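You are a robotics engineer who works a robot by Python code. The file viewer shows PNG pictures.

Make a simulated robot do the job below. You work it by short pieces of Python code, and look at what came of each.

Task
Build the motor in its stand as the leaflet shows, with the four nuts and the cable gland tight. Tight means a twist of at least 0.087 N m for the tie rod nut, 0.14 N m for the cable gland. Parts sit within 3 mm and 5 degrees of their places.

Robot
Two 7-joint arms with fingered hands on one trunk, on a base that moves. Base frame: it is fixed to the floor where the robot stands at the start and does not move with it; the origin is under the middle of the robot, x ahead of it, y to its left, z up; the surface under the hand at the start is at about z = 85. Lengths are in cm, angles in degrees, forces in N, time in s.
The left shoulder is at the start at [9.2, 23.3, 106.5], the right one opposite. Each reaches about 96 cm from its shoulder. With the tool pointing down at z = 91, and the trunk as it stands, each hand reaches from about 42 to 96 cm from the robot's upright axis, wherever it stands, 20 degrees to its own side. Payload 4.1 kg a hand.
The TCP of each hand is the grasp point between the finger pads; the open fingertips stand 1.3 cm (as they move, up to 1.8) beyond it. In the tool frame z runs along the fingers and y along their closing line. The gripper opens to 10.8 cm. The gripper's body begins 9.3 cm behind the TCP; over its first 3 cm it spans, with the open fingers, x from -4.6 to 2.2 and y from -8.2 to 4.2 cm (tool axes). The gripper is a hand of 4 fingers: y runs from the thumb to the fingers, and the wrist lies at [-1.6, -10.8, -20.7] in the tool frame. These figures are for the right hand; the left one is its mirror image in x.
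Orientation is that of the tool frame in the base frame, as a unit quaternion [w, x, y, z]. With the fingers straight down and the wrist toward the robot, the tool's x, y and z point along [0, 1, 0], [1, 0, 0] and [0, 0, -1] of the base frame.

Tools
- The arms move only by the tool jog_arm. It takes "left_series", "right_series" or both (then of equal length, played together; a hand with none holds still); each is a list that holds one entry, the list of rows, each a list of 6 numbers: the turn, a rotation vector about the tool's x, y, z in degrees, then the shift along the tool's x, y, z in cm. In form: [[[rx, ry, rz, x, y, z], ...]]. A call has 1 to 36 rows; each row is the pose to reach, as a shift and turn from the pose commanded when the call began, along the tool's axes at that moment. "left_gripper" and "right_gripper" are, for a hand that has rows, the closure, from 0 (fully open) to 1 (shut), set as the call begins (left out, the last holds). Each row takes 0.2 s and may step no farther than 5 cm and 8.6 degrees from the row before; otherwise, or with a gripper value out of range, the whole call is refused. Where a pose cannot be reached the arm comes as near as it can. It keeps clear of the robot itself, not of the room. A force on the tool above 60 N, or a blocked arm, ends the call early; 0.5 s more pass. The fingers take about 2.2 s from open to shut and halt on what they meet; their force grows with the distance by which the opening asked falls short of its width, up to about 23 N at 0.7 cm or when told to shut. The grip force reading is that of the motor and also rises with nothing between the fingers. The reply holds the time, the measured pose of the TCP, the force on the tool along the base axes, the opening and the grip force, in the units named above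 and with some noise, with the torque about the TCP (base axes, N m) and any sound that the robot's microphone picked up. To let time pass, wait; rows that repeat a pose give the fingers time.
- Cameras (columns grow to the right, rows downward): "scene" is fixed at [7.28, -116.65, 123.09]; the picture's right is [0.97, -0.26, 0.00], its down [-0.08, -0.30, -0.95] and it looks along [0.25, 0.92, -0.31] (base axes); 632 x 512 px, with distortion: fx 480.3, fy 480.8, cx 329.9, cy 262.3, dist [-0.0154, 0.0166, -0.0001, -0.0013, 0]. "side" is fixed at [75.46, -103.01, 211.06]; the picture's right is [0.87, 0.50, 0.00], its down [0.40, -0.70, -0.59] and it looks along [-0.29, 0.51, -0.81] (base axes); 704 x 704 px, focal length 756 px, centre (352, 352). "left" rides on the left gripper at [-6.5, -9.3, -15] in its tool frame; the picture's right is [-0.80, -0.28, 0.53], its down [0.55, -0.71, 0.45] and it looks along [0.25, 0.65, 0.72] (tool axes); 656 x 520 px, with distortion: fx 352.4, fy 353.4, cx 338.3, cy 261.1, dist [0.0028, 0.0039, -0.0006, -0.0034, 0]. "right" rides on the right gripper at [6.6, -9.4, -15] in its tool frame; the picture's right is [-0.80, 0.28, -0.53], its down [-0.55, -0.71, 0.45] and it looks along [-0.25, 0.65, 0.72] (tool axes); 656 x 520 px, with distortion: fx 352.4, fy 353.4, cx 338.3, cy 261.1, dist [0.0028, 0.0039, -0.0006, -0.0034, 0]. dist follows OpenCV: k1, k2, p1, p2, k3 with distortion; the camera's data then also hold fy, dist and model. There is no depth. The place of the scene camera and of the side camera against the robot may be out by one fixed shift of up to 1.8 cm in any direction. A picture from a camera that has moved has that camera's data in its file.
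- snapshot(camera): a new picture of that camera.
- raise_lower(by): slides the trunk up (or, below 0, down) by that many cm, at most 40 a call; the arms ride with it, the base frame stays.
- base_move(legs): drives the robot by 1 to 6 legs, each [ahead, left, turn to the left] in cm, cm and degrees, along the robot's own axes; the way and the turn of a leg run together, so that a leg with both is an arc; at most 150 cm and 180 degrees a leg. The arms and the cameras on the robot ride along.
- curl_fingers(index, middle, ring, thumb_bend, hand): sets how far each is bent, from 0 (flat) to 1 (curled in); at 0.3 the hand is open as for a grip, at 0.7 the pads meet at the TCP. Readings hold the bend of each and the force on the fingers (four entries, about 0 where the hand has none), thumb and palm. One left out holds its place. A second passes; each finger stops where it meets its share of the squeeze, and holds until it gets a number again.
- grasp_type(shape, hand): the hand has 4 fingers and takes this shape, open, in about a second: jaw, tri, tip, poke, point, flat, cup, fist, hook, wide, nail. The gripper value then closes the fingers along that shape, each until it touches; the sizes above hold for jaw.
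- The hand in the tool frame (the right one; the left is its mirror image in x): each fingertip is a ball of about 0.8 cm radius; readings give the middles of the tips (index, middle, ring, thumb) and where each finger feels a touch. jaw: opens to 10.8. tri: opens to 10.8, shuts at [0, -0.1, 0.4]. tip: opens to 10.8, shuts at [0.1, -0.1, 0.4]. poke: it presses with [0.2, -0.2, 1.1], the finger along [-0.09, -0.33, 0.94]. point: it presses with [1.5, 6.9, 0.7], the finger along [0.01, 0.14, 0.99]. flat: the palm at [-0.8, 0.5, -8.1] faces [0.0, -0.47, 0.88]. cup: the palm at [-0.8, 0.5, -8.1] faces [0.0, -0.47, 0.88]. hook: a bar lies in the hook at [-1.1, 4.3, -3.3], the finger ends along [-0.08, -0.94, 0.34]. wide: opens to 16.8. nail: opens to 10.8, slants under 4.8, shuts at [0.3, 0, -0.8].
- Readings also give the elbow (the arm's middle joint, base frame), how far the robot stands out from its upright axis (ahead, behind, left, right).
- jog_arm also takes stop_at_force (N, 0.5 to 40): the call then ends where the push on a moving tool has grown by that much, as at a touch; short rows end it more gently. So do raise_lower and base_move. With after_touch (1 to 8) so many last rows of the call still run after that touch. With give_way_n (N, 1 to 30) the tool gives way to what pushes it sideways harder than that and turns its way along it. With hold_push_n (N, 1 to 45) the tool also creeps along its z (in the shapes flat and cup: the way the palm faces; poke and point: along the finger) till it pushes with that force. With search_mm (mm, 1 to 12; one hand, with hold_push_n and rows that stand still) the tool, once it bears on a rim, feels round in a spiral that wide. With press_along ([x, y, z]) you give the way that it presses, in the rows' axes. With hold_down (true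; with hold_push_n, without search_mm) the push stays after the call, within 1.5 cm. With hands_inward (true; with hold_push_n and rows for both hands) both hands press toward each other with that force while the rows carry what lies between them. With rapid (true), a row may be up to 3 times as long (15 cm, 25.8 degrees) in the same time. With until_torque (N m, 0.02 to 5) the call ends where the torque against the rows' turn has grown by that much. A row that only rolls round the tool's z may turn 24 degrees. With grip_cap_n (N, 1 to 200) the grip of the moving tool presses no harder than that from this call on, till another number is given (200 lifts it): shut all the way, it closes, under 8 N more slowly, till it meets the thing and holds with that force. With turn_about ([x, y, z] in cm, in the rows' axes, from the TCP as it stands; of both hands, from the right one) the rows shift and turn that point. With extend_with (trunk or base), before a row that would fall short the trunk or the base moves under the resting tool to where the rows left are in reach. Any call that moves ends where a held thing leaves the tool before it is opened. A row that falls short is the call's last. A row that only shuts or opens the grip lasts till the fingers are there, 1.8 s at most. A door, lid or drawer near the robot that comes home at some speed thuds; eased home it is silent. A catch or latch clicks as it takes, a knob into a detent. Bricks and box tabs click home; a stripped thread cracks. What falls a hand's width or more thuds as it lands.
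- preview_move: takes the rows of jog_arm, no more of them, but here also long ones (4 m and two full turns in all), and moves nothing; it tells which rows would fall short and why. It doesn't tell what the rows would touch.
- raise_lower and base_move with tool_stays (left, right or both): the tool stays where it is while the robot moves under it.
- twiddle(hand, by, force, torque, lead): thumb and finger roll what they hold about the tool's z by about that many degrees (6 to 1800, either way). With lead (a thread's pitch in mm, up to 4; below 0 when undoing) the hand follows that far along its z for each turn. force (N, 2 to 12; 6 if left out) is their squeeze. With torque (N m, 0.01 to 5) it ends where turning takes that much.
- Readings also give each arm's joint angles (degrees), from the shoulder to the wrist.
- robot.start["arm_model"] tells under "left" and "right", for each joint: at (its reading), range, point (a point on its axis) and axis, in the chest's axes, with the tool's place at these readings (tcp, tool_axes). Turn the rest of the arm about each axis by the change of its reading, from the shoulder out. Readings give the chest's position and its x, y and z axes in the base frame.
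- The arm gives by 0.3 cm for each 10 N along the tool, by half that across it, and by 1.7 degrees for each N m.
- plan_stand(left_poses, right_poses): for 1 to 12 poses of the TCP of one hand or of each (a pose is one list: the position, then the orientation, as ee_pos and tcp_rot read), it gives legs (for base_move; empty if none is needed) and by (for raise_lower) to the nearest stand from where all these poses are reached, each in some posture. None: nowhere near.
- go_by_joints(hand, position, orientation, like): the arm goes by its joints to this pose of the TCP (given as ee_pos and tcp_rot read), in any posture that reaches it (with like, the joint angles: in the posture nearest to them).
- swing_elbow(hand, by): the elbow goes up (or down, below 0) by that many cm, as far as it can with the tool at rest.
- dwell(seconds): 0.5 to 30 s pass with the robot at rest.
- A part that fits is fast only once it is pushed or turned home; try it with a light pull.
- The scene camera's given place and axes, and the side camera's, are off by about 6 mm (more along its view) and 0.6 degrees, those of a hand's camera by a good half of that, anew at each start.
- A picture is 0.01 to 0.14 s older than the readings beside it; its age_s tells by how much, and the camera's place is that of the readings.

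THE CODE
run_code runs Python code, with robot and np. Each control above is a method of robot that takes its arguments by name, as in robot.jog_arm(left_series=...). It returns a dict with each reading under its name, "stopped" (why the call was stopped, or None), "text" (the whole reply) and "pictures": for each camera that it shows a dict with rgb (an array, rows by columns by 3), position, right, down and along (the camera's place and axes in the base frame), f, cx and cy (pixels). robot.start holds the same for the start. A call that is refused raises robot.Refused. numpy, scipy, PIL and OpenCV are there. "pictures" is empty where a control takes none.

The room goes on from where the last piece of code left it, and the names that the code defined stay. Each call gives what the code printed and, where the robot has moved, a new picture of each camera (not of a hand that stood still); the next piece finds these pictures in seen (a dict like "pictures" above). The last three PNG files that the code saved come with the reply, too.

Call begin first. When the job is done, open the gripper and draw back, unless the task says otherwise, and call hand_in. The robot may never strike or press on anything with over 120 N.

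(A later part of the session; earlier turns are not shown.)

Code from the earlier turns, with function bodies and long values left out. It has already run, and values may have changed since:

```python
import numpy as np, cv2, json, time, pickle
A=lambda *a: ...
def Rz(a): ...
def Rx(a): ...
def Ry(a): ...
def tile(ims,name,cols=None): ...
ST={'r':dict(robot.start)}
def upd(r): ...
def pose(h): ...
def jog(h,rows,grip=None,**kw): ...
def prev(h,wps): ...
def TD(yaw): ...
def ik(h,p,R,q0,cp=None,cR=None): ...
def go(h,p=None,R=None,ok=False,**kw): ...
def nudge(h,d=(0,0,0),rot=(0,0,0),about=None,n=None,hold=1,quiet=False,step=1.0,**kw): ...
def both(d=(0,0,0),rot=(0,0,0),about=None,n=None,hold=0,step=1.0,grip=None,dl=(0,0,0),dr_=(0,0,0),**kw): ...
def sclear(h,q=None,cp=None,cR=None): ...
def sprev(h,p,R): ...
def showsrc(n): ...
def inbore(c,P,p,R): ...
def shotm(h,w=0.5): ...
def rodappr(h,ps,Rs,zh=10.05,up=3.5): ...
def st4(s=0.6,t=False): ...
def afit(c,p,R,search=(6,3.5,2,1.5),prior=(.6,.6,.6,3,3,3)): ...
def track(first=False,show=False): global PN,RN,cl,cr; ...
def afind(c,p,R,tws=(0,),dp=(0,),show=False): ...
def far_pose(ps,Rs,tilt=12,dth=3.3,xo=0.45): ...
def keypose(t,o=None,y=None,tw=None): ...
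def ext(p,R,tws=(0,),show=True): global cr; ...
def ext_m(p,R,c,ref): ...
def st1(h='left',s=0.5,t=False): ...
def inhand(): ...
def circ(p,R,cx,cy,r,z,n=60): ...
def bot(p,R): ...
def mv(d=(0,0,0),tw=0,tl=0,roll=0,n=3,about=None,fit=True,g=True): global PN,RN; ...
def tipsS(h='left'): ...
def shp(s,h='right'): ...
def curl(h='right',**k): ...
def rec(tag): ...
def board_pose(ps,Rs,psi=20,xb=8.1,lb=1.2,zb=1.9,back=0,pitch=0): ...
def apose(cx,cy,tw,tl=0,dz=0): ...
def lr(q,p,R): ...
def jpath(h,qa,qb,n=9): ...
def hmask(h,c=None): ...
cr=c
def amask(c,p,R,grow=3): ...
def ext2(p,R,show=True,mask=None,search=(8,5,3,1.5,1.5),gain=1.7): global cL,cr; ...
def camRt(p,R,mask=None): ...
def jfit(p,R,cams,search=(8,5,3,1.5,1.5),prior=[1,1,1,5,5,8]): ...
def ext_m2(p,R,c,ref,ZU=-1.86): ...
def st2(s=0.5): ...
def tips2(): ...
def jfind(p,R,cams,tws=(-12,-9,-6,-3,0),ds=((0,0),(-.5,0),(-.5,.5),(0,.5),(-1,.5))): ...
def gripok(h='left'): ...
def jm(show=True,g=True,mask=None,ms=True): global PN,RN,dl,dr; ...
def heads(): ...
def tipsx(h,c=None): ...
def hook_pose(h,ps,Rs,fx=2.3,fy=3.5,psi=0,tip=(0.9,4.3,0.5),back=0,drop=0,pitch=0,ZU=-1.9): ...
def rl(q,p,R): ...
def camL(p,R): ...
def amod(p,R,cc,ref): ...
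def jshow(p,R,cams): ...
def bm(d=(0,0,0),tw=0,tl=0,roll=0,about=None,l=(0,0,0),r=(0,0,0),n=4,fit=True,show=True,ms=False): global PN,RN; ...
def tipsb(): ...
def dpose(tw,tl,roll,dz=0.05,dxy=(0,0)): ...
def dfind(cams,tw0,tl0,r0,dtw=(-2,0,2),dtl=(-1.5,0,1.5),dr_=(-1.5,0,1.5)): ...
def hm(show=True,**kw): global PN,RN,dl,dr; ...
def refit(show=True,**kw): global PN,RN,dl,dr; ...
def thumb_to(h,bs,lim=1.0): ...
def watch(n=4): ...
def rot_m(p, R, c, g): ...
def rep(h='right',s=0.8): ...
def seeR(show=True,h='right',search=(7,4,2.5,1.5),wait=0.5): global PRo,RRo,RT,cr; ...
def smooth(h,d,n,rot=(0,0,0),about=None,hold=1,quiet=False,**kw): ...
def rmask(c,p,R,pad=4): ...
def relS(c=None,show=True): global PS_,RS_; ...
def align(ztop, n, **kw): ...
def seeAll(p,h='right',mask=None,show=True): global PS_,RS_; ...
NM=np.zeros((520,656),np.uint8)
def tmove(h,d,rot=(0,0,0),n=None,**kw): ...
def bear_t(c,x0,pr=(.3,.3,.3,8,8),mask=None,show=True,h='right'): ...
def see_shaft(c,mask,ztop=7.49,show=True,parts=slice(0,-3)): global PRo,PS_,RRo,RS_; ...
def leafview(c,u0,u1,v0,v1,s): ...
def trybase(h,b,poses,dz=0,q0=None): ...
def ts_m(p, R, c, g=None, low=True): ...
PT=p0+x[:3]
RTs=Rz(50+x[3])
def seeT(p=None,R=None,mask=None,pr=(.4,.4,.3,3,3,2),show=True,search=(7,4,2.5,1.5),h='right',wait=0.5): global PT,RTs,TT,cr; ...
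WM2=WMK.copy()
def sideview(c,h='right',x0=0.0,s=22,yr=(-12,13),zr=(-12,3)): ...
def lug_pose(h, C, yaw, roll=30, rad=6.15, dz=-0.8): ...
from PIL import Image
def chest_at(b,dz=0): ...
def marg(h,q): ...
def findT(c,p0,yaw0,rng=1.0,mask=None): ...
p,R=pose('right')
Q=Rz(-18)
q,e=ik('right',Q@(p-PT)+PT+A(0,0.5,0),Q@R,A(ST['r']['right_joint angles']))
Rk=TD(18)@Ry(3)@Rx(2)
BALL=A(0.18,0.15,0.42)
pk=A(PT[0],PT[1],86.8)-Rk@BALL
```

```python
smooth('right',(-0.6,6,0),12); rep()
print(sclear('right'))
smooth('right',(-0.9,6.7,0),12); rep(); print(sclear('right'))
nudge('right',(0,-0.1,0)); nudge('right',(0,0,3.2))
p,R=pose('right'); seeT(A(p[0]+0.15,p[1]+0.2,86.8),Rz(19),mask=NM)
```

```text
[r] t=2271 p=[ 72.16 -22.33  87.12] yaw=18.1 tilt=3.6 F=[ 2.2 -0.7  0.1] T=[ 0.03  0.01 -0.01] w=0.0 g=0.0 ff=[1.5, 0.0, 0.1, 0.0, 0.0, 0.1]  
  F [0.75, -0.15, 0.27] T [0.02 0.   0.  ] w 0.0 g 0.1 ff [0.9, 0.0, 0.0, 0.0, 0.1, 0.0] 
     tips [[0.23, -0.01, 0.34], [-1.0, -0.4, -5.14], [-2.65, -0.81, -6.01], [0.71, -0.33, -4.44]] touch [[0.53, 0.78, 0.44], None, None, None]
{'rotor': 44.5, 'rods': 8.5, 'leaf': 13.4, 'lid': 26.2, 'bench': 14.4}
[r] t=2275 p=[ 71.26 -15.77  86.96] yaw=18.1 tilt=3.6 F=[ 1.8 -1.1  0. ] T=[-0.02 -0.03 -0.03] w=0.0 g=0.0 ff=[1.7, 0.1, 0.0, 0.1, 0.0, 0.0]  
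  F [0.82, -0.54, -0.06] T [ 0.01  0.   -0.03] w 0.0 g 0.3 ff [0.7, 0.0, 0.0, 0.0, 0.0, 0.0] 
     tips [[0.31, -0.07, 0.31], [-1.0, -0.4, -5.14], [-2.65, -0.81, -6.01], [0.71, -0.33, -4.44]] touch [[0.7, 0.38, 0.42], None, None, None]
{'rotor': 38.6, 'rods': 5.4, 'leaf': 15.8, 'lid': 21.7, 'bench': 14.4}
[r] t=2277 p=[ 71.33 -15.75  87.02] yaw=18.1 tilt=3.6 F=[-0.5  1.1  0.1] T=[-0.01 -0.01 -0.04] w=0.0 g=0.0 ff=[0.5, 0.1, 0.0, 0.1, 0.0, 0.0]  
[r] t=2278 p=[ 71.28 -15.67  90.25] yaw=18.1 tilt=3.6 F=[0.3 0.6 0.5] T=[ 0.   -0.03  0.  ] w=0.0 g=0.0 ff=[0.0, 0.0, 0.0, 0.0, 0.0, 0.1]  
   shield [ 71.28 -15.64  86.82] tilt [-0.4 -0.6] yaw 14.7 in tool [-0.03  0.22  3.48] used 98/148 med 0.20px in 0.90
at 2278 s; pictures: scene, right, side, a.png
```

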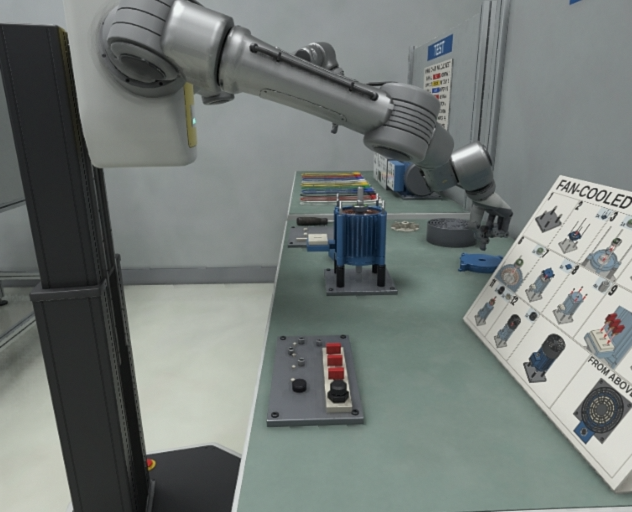

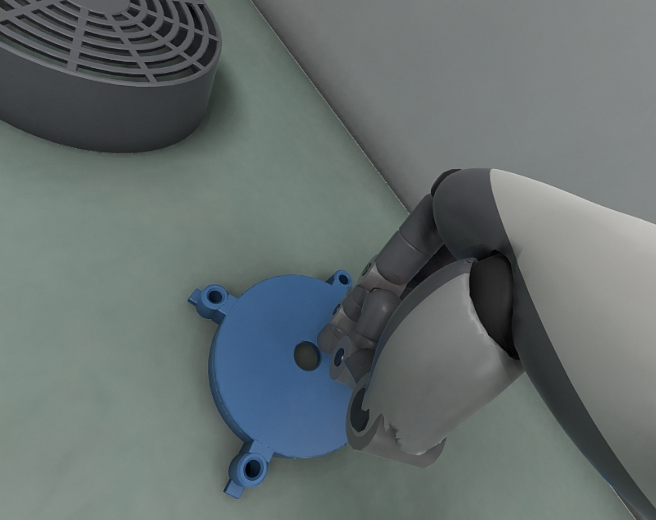

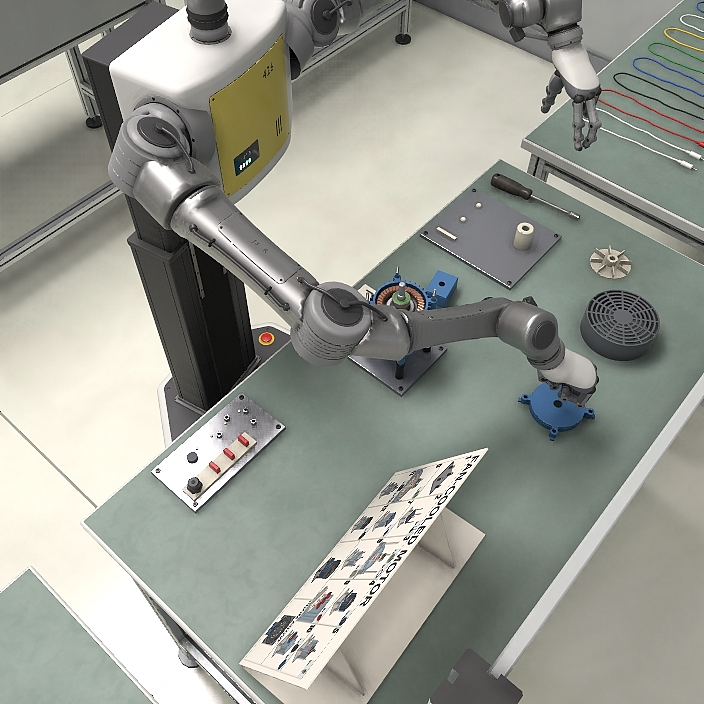

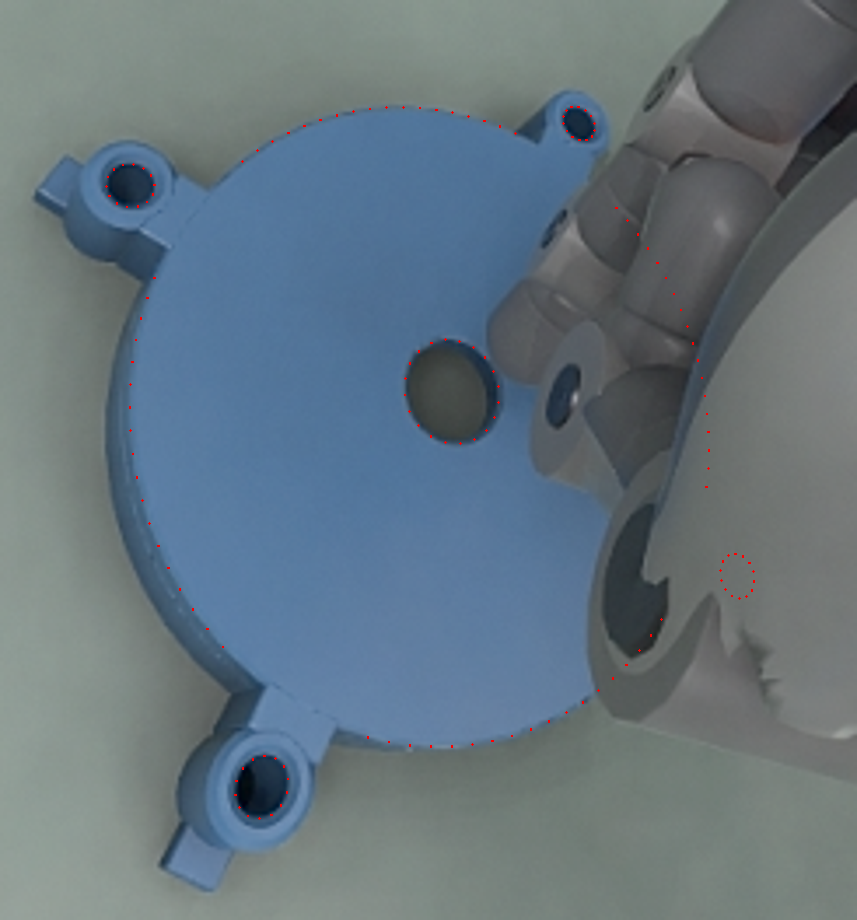

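```python
PT0=A(PT[0],PT[1],86.8); YW=14.7-90
shp('tip','right'); jog('right',[[0]*6]*5,grip=0.68,grip_cap_n=7); rep('right')
shp('tip','left'); jog('left',[[0]*6]*5,grip=0.68,grip_cap_n=7); rep('left')
pR,RR_=lug_pose('right',PT0,YW,20,dz=-0.7); pL,RL_=lug_pose('left',PT0,YW,20,dz=-0.7)
sprev('right',pR+A(0,0,3),RR_); sprev('left',pL+A(0,0,3),RL_)
go('right',pR+A(0,0,3.5),RR_,step=1.5); print(sclear('right'),ST['r']['right_joint angles'])
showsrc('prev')
```

```text
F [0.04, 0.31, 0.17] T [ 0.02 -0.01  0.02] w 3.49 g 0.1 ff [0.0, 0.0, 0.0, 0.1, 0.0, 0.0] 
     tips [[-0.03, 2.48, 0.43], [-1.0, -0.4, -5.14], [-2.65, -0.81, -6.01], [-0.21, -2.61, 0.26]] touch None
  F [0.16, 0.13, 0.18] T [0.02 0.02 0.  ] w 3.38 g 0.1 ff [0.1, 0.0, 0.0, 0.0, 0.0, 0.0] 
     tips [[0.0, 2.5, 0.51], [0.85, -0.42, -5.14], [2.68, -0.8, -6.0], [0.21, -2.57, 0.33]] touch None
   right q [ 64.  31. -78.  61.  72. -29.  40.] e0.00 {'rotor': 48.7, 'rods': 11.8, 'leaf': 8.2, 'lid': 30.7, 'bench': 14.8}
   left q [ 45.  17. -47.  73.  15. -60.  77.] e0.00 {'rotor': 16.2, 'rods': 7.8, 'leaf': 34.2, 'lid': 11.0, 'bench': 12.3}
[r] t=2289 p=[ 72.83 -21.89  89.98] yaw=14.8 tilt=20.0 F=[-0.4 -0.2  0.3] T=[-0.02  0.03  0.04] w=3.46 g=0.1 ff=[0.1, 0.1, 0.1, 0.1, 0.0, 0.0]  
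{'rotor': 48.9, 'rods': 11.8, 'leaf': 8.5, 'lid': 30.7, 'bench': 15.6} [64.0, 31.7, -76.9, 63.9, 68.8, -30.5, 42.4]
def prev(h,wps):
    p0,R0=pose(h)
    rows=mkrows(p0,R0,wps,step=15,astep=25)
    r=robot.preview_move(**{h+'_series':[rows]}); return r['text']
at 2289 s; pictures: scene, right, left, side
```

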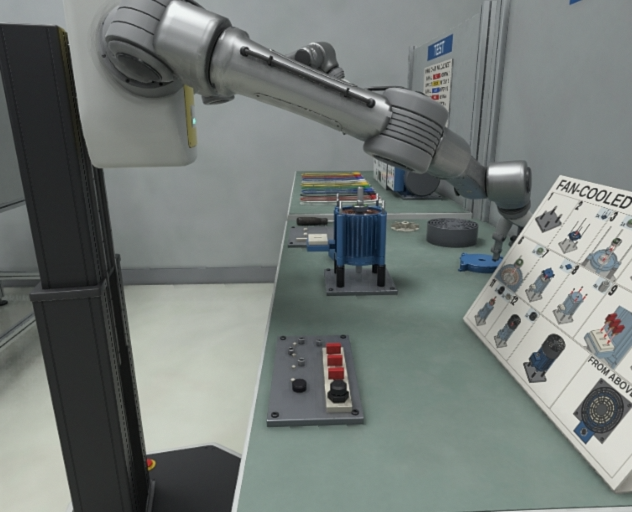

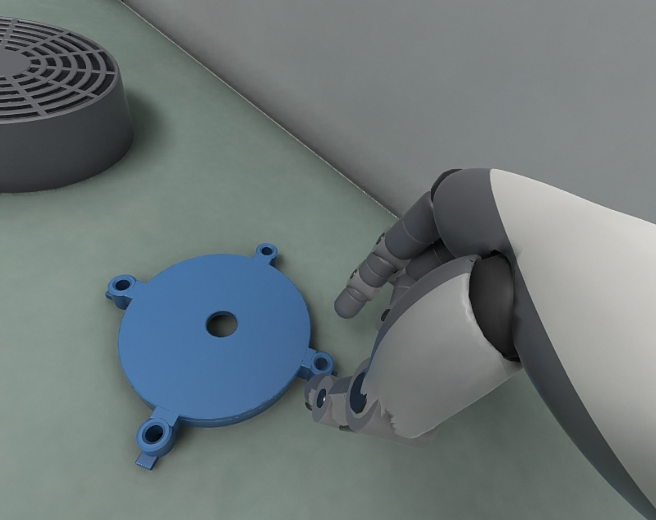

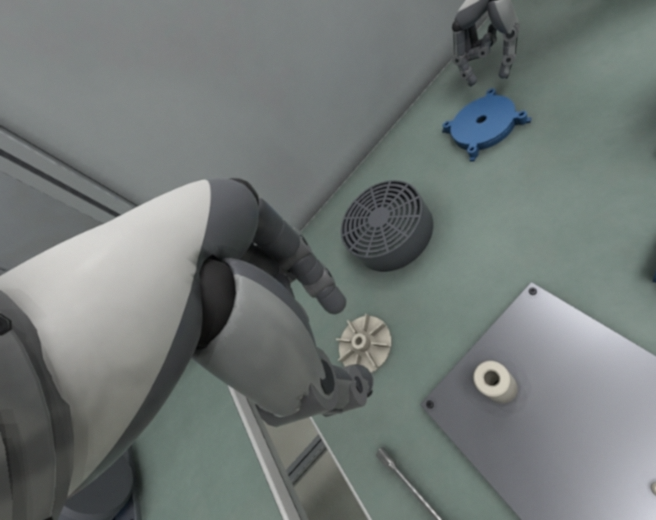

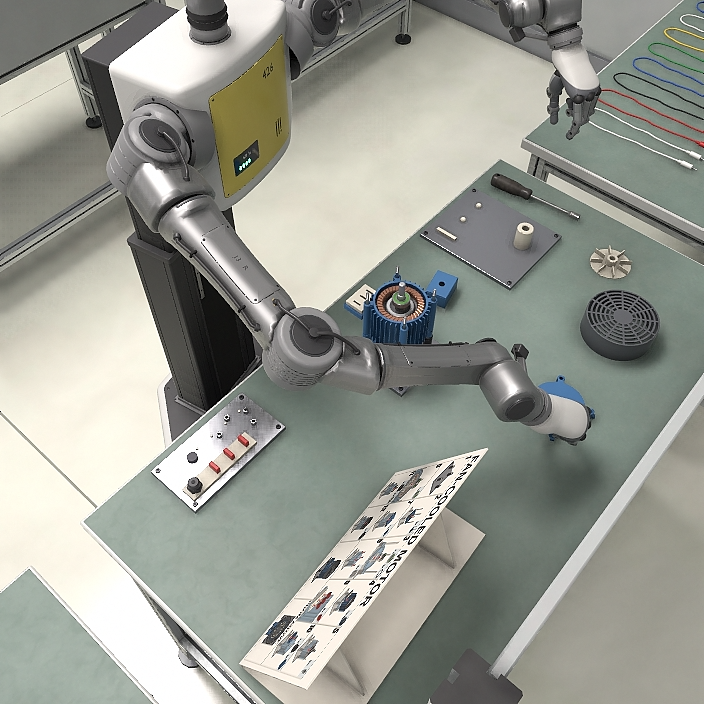

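```python
print(prev('left',[(A(68,2,108),RL_),(pL+A(0,0,3.5),RL_)])[:400])
go('left',A(68,2,108),RL_); print(sclear('left'),ST['r']['left_joint angles'])
go('left',pL+A(0,0,3.5),RL_,step=2); print(sclear('left'),ST['r']['left_joint angles'])
both(n=4,grip=0.85); rep('right'); rep('left')
both(n=4,grip=0.72)
import copy
def handmask(c,thr=None):
    return None
seeT(PT0,Rz(14.7),mask=NM); PTr=PT.copy(); im1=Image.open('a.png').copy()
NML=np.zeros_like(NM); NML[:]=NM[:,::-1]; NML=np.roll(NML,20,axis=1)
seeT(PT0,Rz(14.7),mask=NML,h='left'); PTl=PT.copy(); im2=Image.open('a.png').copy(); tile([im1,im2],'a.png')
```

```text
every row is in reach
left fingertips at the last pose, as now bent (base frame): [[72.2, -9.1, 89.4], [68.7, -7.2, 94.3], [67.8, -5.3, 94.6], [67.2, -10.1, 89.5]]
[l] t=2292 p=[ 68.07   1.83 107.91] yaw=14.8 tilt=19.6 F=[ 0.2 -0.8  0.8] T=[ 0.01  0.01 -0.03] w=3.38 g=0.0 ff=[0.0, 0.1, 0.0, 0.0, 0.1, 0.0]  
{'rotor': 22.2, 'rods': 23.9, 'leaf': 49.5, 'lid': 26.6, 'bench': 20.0} [49.9, 38.2, -39.3, 99.4, 34.7, -78.9, 74.4]
[l] t=2295 p=[69.8  -9.68 90.03] yaw=14.7 tilt=20.2 F=[ 0.3 -0.5 -0.1] T=[ 0.01  0.02 -0.02] w=3.38 g=0.0 ff=[0.1, 0.1, 0.1, 0.0, 0.0, 0.1]  
{'rotor': 16.1, 'rods': 7.9, 'leaf': 34.9, 'lid': 12.0, 'bench': 13.3} [46.1, 20.1, -51.1, 75.5, 17.7, -60.5, 80.8]
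  F [-0.19, -0.2, 0.08] T [-0.01 -0.02  0.01] w 1.57 g 0.0 ff [0.0, 0.0, 0.1, 0.0, 0.1, 0.0] 
     tips [[0.1, 1.47, 0.43], [-1.0, -0.4, -5.14], [-2.65, -0.81, -6.01], [-0.03, -1.6, 0.3]] touch None
  F [-0.3, 0.44, 0.43] T [ 0.    0.05 -0.01] w 1.57 g 0.0 ff [0.0, 0.1, 0.0, 0.0, 0.1, 0.0] 
     tips [[-0.12, 1.48, 0.41], [1.0, -0.4, -5.12], [2.71, -0.83, -6.0], [0.03, -1.7, 0.31]] touch None
   shield [ 71.33 -15.63  86.78] tilt [-0.3 -0.3] yaw 14.4 in tool [4.89 0.17 5.2 ] used 148/148 med 0.16px in 0.93
   shield [ 71.3  -15.59  86.94] tilt [-0.7 -0. ] yaw 14.6 in tool [-4.75 -0.02  5.13] used 144/148 med 0.21px in 0.93
at 2301 s; pictures: scene, right, left, side, a.png
```

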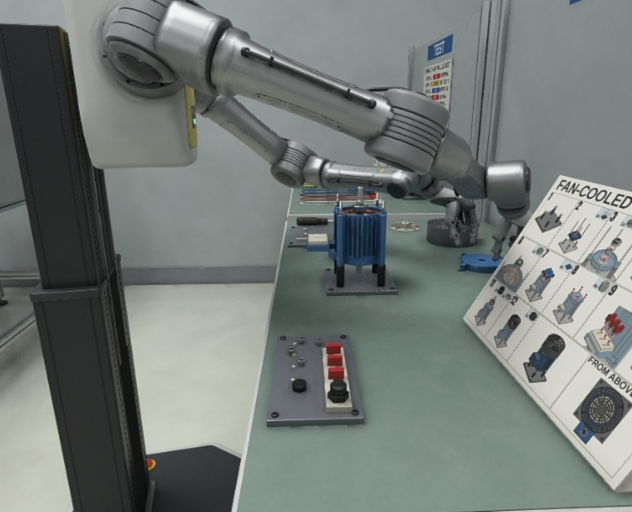

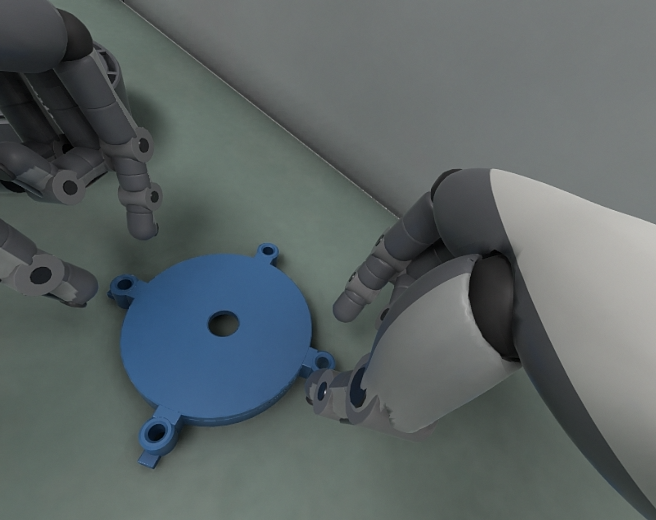

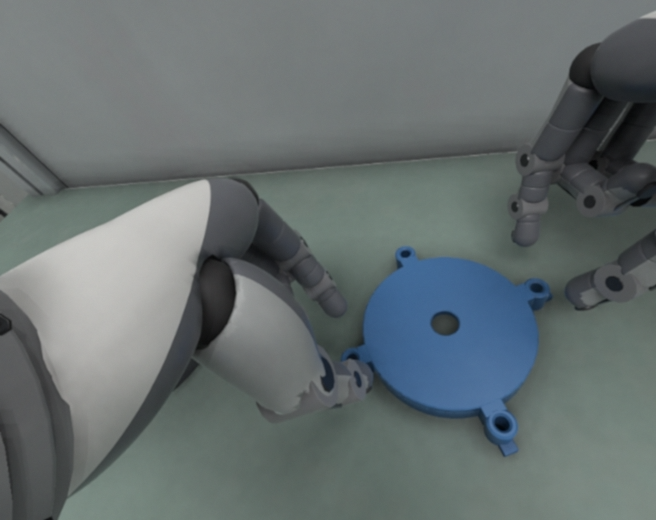

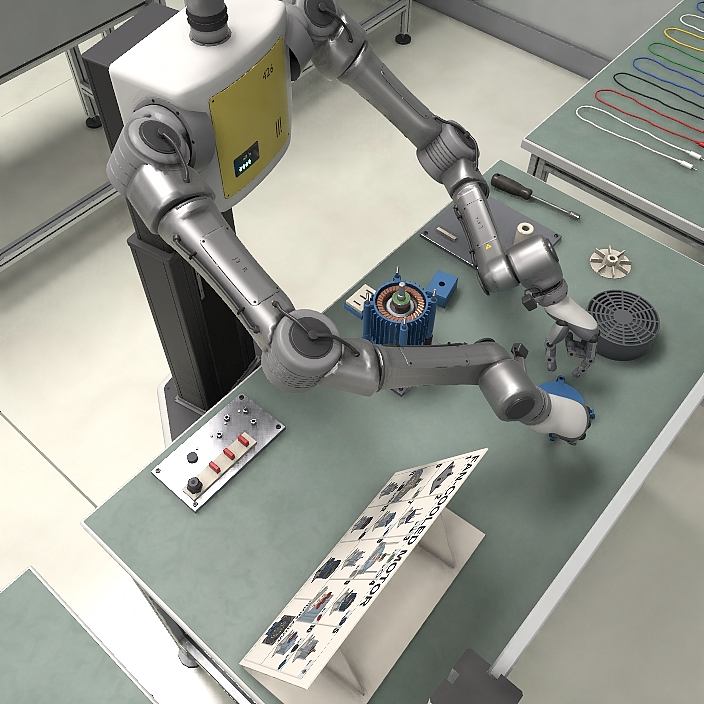

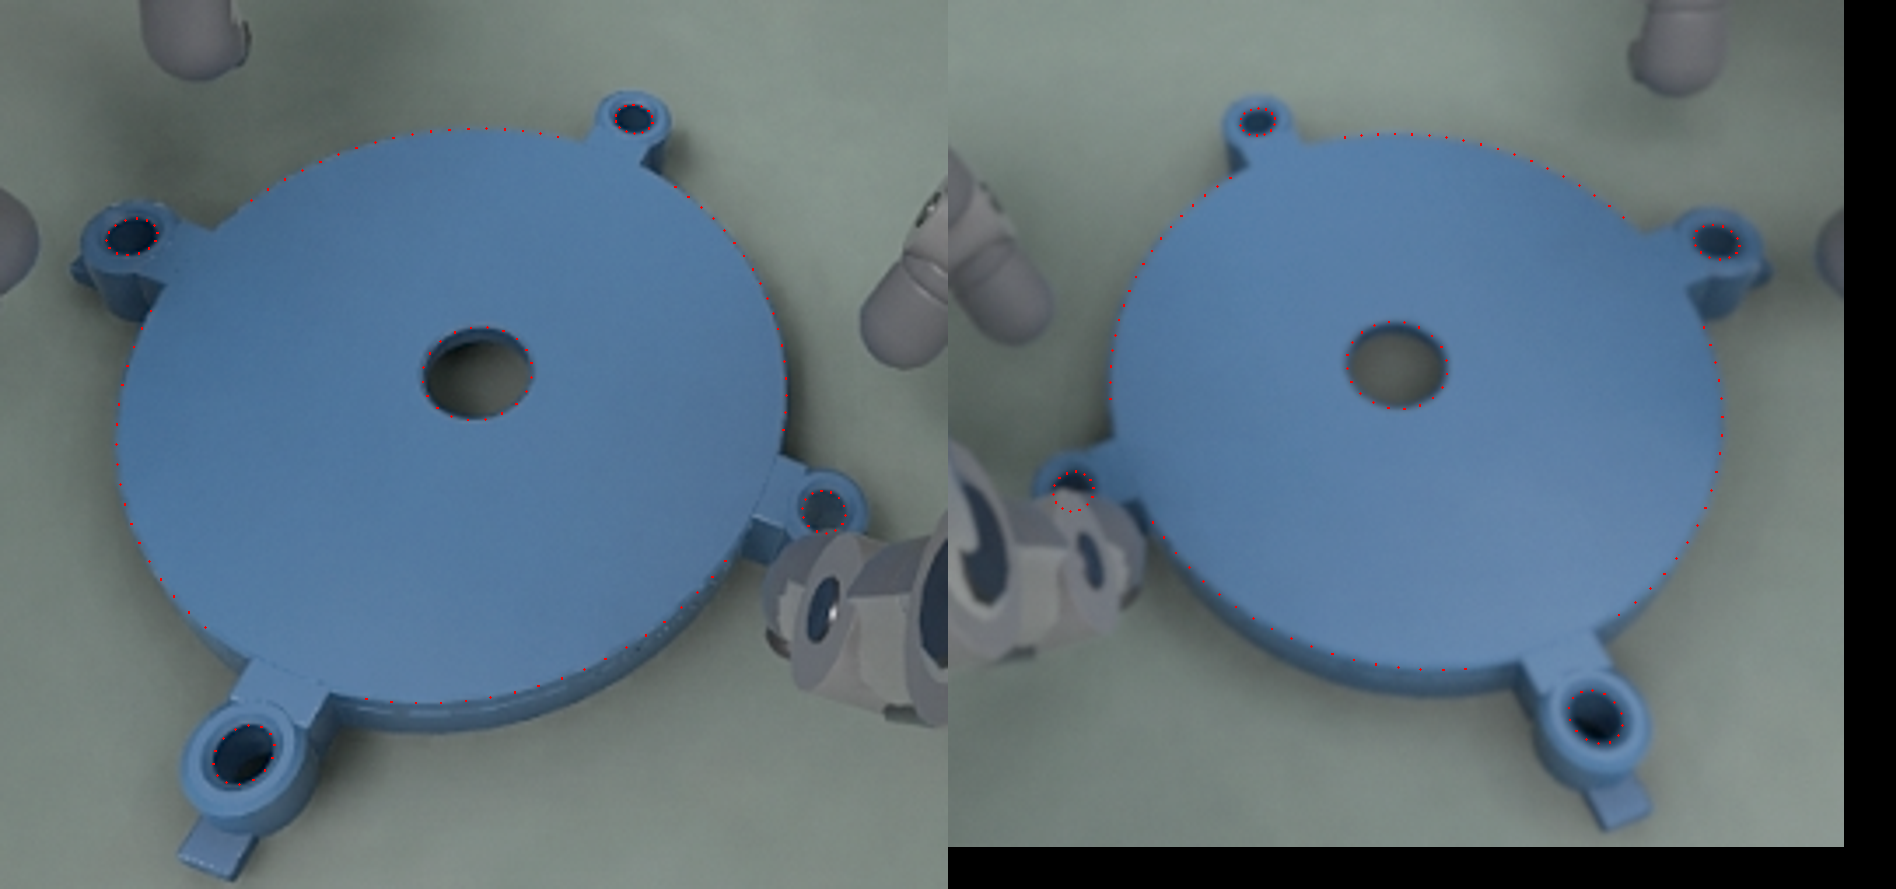

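```python
def lug2(h,C,yaw,roll=20,rad=6.1,dz=-0.7):
    a=yaw if h=='right' else yaw+180
    L=A(C)+Rz(a)@A(rad,0,0)+A(0,0,dz); R=TD(yaw+90)@Ry(roll if h=='right' else -roll)
    return L-R@(A(0.035,-0.065,0.365) if h=='right' else A(-0.045,-0.11,0.36)),R
YW=14.5-90
pR,RR_=lug2('right',(71.32,-15.63,86.8),YW); pL,RL_=lug2('left',(71.31,-15.6,86.85),YW)
go('right',pR+A(0,0,1.2),RR_); go('right',pR,RR_,step=0.4)
go('left',pL+A(0,0,1.2),RL_); go('left',pL,RL_,step=0.4)
rep('right',0.5); rep('left',0.5)
both(n=6,grip=1.0,grip_cap_n=7); rep('right'); rep('left')
seeT(PT0,Rz(14.5),mask=NM); im1=Image.open('a.png').copy(); TTr=TT
seeT(PT0,Rz(14.5),mask=NML,h='left'); im2=Image.open('a.png').copy(); TTl=TT; tile([im1,im2],'a.png')
```

```text
[r] t=2302 p=[ 72.86 -21.69  87.5 ] yaw=14.4 tilt=20.2 F=[ 0.5 -0.2  0.5] T=[0.02 0.01 0.03] w=2.97 g=0.1 ff=[0.1, 0.0, 0.0, 0.0, 0.0, 0.0]  
[r] t=2303 p=[ 73.12 -21.79  86.47] yaw=14.3 tilt=20.1 F=[ 0.1 -1.1  0.4] T=[-0.01 -0.02  0.02] w=2.98 g=0.1 ff=[0.0, 0.0, 0.0, 0.0, 0.5, 0.0]  
[l] t=2304 p=[69.75 -9.5  87.48] yaw=14.3 tilt=19.8 F=[0.  0.7 0.6] T=[-0.01  0.02  0.01] w=2.86 g=0.1 ff=[0.2, 0.0, 0.0, 0.0, 0.0, 0.0]  
[l] t=2304 p=[69.82 -9.51 86.56] yaw=14.4 tilt=19.8 F=[-0.5  0.1  0.2] T=[ 0.01  0.02 -0.02] w=2.86 g=0.0 ff=[0.0, 0.0, 0.0, 0.0, 0.0, 0.1]  
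  F [-0.28, -0.33, -0.2] T [ 0.03  0.02 -0.01] w 2.98 g 0.1 ff [0.1, 0.0, 0.1, 0.1, 0.0, 0.1] 
     tips [[-0.02, 2.22, 0.34], [-1.0, -0.4, -5.14], [-2.65, -0.81, -6.01], [-0.11, -2.32, 0.36]] touch None
  F [0.06, -0.23, -0.26] T [-0.01  0.01  0.01] w 2.86 g 0.0 ff [0.1, 0.0, 0.1, 0.0, 0.1, 0.0] 
     tips [[-0.02, 2.15, 0.37], [1.0, -0.4, -5.12], [2.71, -0.83, -6.0], [0.09, -2.34, 0.3]] touch None
  F [-0.13, -0.27, 0.18] T [-0.01  0.    0.  ] w 1.06 g 3.0 ff [2.6, 0.1, 0.0, 0.0, 2.7, 0.1] 
     tips [[0.09, 1.22, 0.51], [-0.93, -0.32, -6.01], [-2.62, -0.65, -6.8], [-0.06, -1.48, 0.25]] touch [[0.17, 0.62, 0.43], None, None, [0.24, -0.82, 0.39]]
  F [0.05, -0.52, 0.12] T [ 0.   -0.03  0.01] w 1.2 g 5.4 ff [4.6, 0.0, 0.0, 0.0, 4.4, 0.1] 
     tips [[-0.03, 1.23, 0.41], [0.91, -0.18, -6.16], [2.74, -0.37, -7.03], [0.0, -1.48, 0.32]] touch [[0.1, 0.74, 0.33], None, None, [0.04, -0.81, 0.19]]
   shield [ 71.45 -15.53  86.84] tilt [-0.4 -0.3] yaw 14.2 in tool [ 6.18 -0.13  1.96] used 147/148 med 0.18px in 0.93
   shield [ 71.32 -15.42  86.85] tilt [-0.6 -0.2] yaw 14.6 in tool [-5.96 -0.05  1.8 ] used 148/148 med 0.24px in 0.93
at 2311 s; pictures: scene, right, left, side
```

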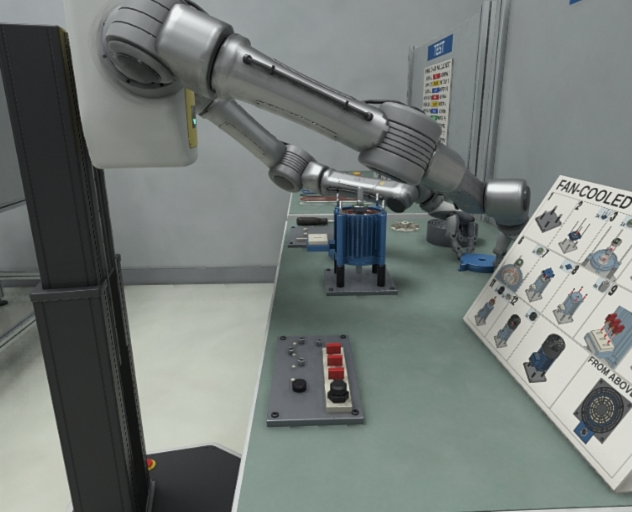

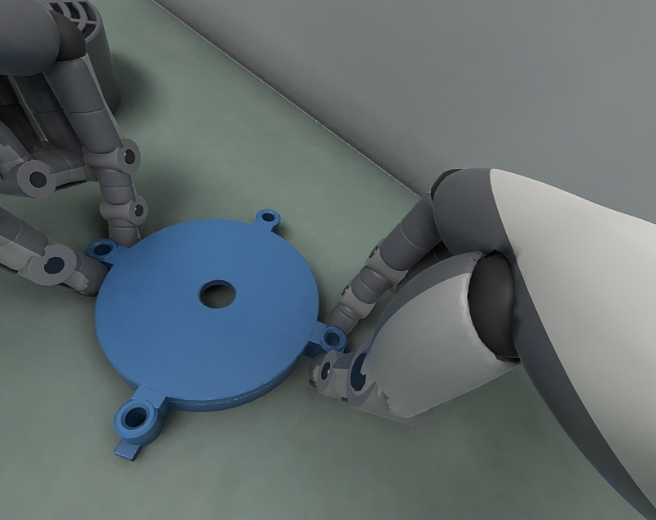

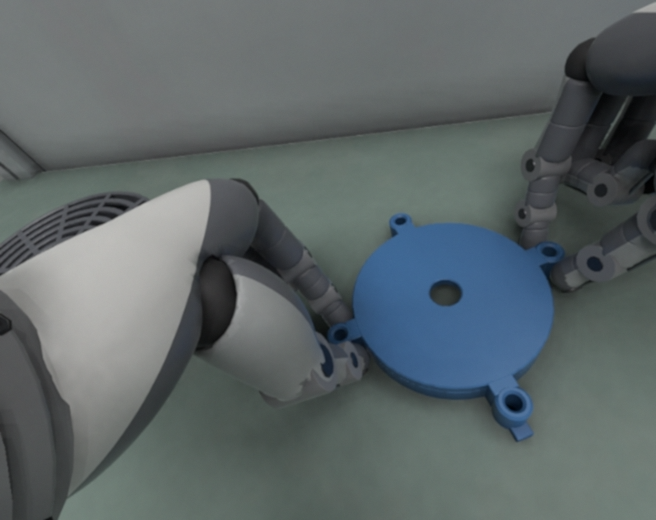

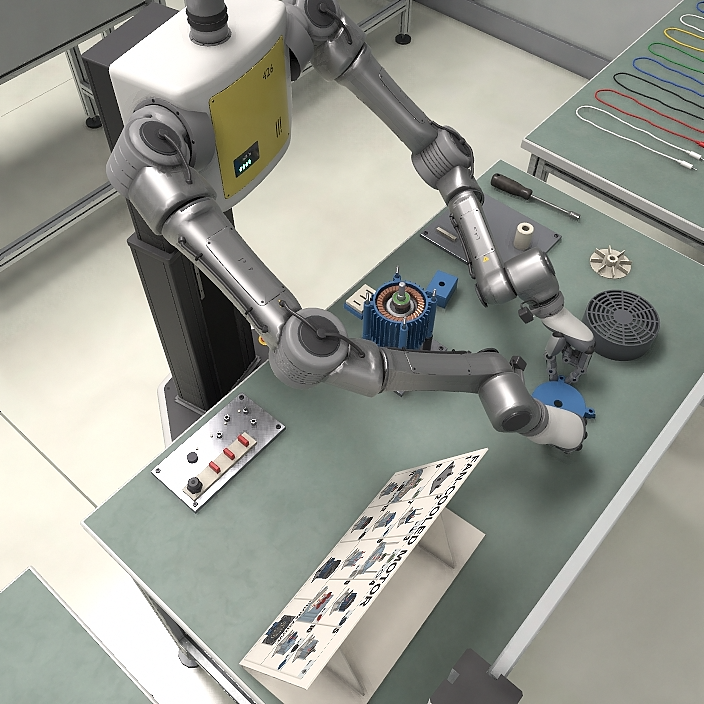

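```python
def radpos(h,TT_):
    t=A(ST['r'][h+'_fingertips']); m=(t[0]+t[3])/2; d=TT_[1].T@(m-TT_[0]); return round(float(np.hypot(*d[:2])),2),round(float(d[2]),2)
print(radpos('right',TTr),radpos('left',TTl)); rep('right'); rep('left')
jog('right',[[0]*6]*3,grip=0.78); nudge('right',Rz(YW)@A(-0.22,0,0),n=2)
jog('right',[[0]*6]*8,grip=1.0,grip_cap_n=7); rep('right',1.5); rep('left')
def see2(show=False):
    global TTr,TTl,PTr,PTl,c_r,c_l
    p,R=pose('left'); seeT(p+R@TTl[0],R@TTl[1],mask=NML,h='left',show=False,wait=0.5); TTl=TT; PTl=PT.copy(); c_l=cr
    p,R=pose('right'); seeT(p+R@TTr[0],R@TTr[1],mask=NM,show=show,wait=0); TTr=TT; PTr=PT.copy(); c_r=cr
    r=ST['r']; print('   pinch r',radpos('right',TTr),'l',radpos('left',TTl),'ff',r['right_finger forces'][::4],r['left_finger forces'][::4],'F',r['right_mean force'],r['left_mean force'])
see2()
```

```text
(6.33, -0.62) (6.08, -0.67)
  F [-0.37, -0.25, 0.0] T [0.02 0.   0.03] w 0.98 g 3.2 ff [2.8, 0.0, 0.0, 0.0, 2.9, 0.0] 
     tips [[0.09, 1.22, 0.51], [-0.87, -0.28, -5.79], [-2.73, -0.64, -6.7], [-0.06, -1.48, 0.25]] touch [[0.23, 0.57, 0.5], None, None, [0.15, -0.87, 0.43]]
  F [-0.12, -0.66, -0.07] T [ 0.01 -0.01 -0.02] w 1.21 g 5.4 ff [4.6, 0.0, 0.1, 0.1, 4.7, 0.0] 
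     tips [[-0.03, 1.23, 0.41], [0.91, -0.18, -6.16], [2.74, -0.37, -7.03], [0.0, -1.48, 0.32]] touch [[0.15, 0.75, 0.26], None, None, [0.11, -0.77, 0.23]]
[r] t=2316 p=[ 73.11 -21.5   86.48] yaw=14.3 tilt=20.1 F=[1.  0.4 0.1] T=[ 0.01  0.   -0.01] w=2.15 g=0.1 ff=[0.0, 0.1, 0.0, 0.1, 0.1, 0.0]  
  F [-0.47, 0.31, 0.06] T [-0.02  0.   -0.01] w 0.81 g 2.5 ff [3.3, 0.0, 0.0, 0.1, 3.6, 0.0] 
     tips [[0.05, 1.26, 0.53], [-1.01, -0.41, -5.86], [-2.68, -0.61, -6.68], [0.0, -1.48, 0.32]] touch [[0.07, 0.69, 0.52], None, None, [-0.05, -0.77, 0.44]]
  F [-0.12, 0.13, -0.11] T [-0.01  0.02 -0.03] w 1.25 g 3.1 ff [2.3, 0.1, 0.0, 0.1, 2.2, 0.1] 
     tips [[-0.03, 1.23, 0.41], [0.92, -0.29, -5.84], [2.66, -0.55, -6.68], [0.0, -1.48, 0.32]] touch [[-0.03, 0.66, 0.36], None, None, [0.18, -0.75, 0.26]]
   shield [ 71.36 -15.37  86.84] tilt [-0.7 -0.2] yaw 14.7 in tool [-5.93 -0.01  1.81] used 148/148 med 0.23px in 0.92
   shield [ 71.42 -15.47  86.78] tilt [-0.5 -0.3] yaw 14.4 in tool [ 5.97 -0.1   1.9 ] used 147/148 med 0.19px in 0.94
   pinch r (6.09, -0.64) l (6.06, -0.65) ff [3.3, 3.6] [2.2, 2.3] F [-0.48, 0.01, 0.34] [-0.02, -0.23, 0.44]
at 2321 s; pictures: scene, side
```

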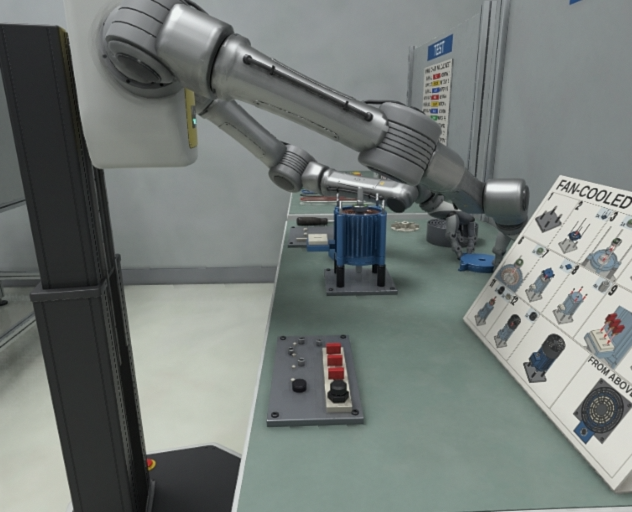

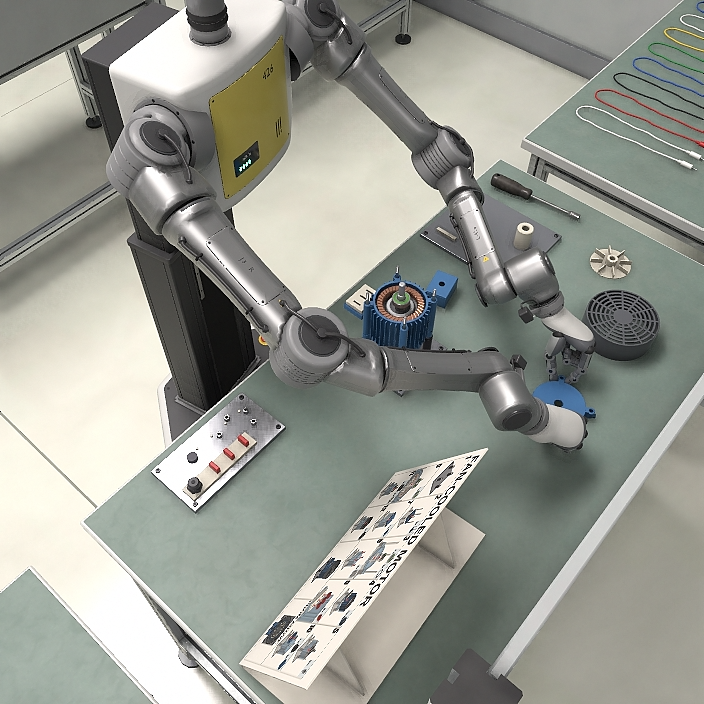

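```python
both(n=6,grip=1.0,grip_cap_n=11)
for i in range(3):
    r=upd(robot.dwell(seconds=1.5)); print([ (r[h+'_finger forces'],r[h+'_gripper_width'],r[h+'_grip_force'],r[h+'_bend']) for h in ('right','left')])
see2()
```

```text
[([5.1, 0.0, 0.0, 0.0, 5.0, 0.0], 0.98, 4.8, [0.66, 0.99, 1.0, 0.66]), ([4.4, 0.1, 0.0, 0.1, 4.2, 0.0], 1.15, 5.1, [0.67, 0.99, 1.0, 0.66])]
[([5.1, 0.0, 0.0, 0.0, 5.0, 0.0], 0.98, 5.4, [0.66, 0.99, 1.0, 0.66]), ([4.3, 0.0, 0.1, 0.1, 4.3, 0.0], 1.15, 4.8, [0.67, 0.99, 1.0, 0.66])]
[([5.1, 0.0, 0.1, 0.1, 4.9, 0.1], 0.98, 4.9, [0.66, 0.99, 1.0, 0.66]), ([4.4, 0.1, 0.1, 0.0, 4.3, 0.0], 1.15, 5.3, [0.67, 0.99, 1.0, 0.66])]
   shield [ 71.35 -15.37  86.86] tilt [-0.6 -0.2] yaw 14.7 in tool [-5.91 -0.02  1.78] used 148/148 med 0.22px in 0.93
   shield [ 71.42 -15.46  86.77] tilt [-0.5 -0.4] yaw 14.4 in tool [ 5.98 -0.1   1.89] used 147/148 med 0.19px in 0.92
   pinch r (6.1, -0.59) l (6.03, -0.67) ff [5.0, 5.0] [4.4, 4.3] F [-0.42, 0.55, -0.2] [0.36, -1.3, 0.06]
at 2328 s; pictures: scene, side
```

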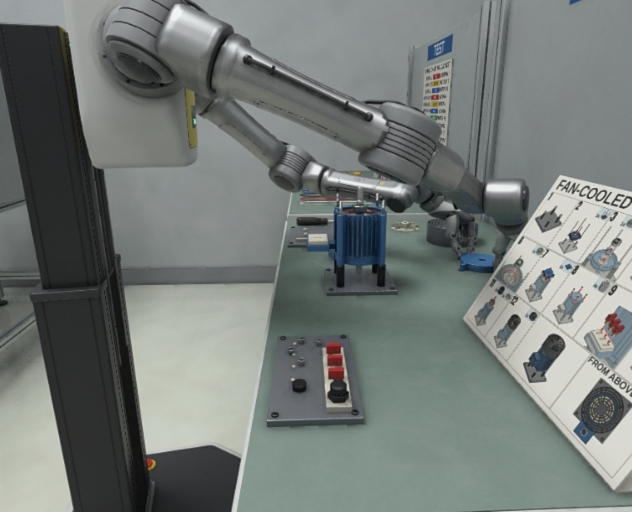

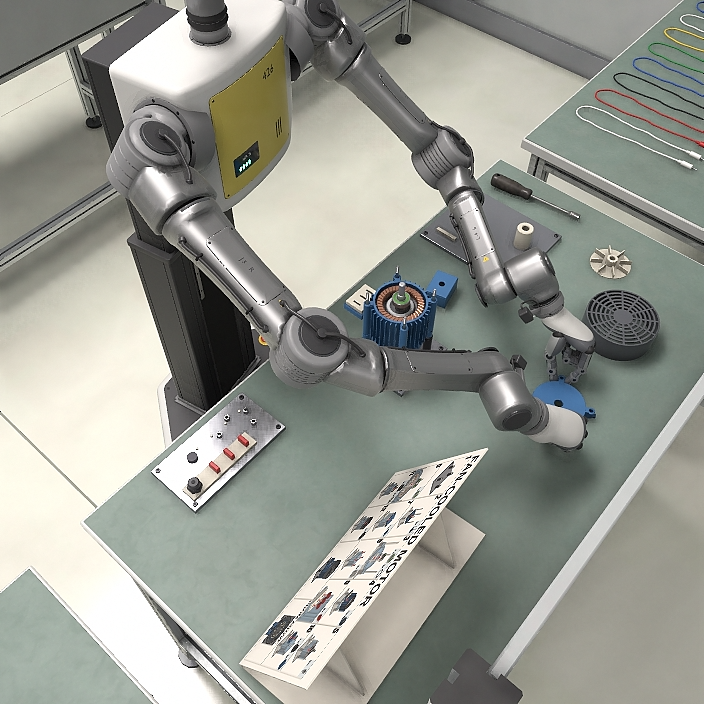

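```python
both(n=6,grip=1.0,grip_cap_n=16)
r=upd(robot.dwell(seconds=1.5)); print([ (r[h+'_finger forces'],r[h+'_gripper_width'],r[h+'_grip_force'],r[h+'_bend']) for h in ('right','left')])
both((0,0,1.0),n=5); see2(); upd(robot.dwell(seconds=4)); see2(True)
```

```text
[([7.1, 0.0, 0.0, 0.0, 7.3, 0.0], 0.74, 6.8, [0.66, 1.0, 1.0, 0.67]), ([6.4, 0.1, 0.0, 0.0, 5.9, 0.0], 1.15, 7.3, [0.67, 1.0, 1.0, 0.66])]
   shield [ 71.41 -15.4   87.81] tilt [ 0.2 -0.3] yaw 14.9 in tool [-5.85  0.02  1.8 ] used 147/148 med 0.22px in 0.88
   shield [ 71.36 -15.44  87.69] tilt [ 0.1 -0.5] yaw 14.7 in tool [ 5.99 -0.1   1.89] used 146/148 med 0.21px in 0.89
   pinch r (6.06, -0.67) l (6.0, -0.68) ff [6.8, 7.1] [6.2, 5.8] F [-0.95, 1.03, -1.42] [0.35, -0.88, -1.27]
   shield [ 71.44 -15.44  87.8 ] tilt [ 0.1 -0.2] yaw 14.5 in tool [-5.88  0.03  1.82] used 148/148 med 0.23px in 0.89
   shield [ 71.38 -15.46  87.68] tilt [ 0.2 -0.4] yaw 14.3 in tool [ 5.96 -0.09  1.88] used 143/148 med 0.22px in 0.92
   pinch r (6.07, -0.64) l (5.93, -0.64) ff [7.8, 7.9] [6.4, 6.1] F [-0.29, 1.07, -1.04] [0.48, -0.41, -1.25]
at 2337 s; pictures: scene, right, left, side, a.png
```

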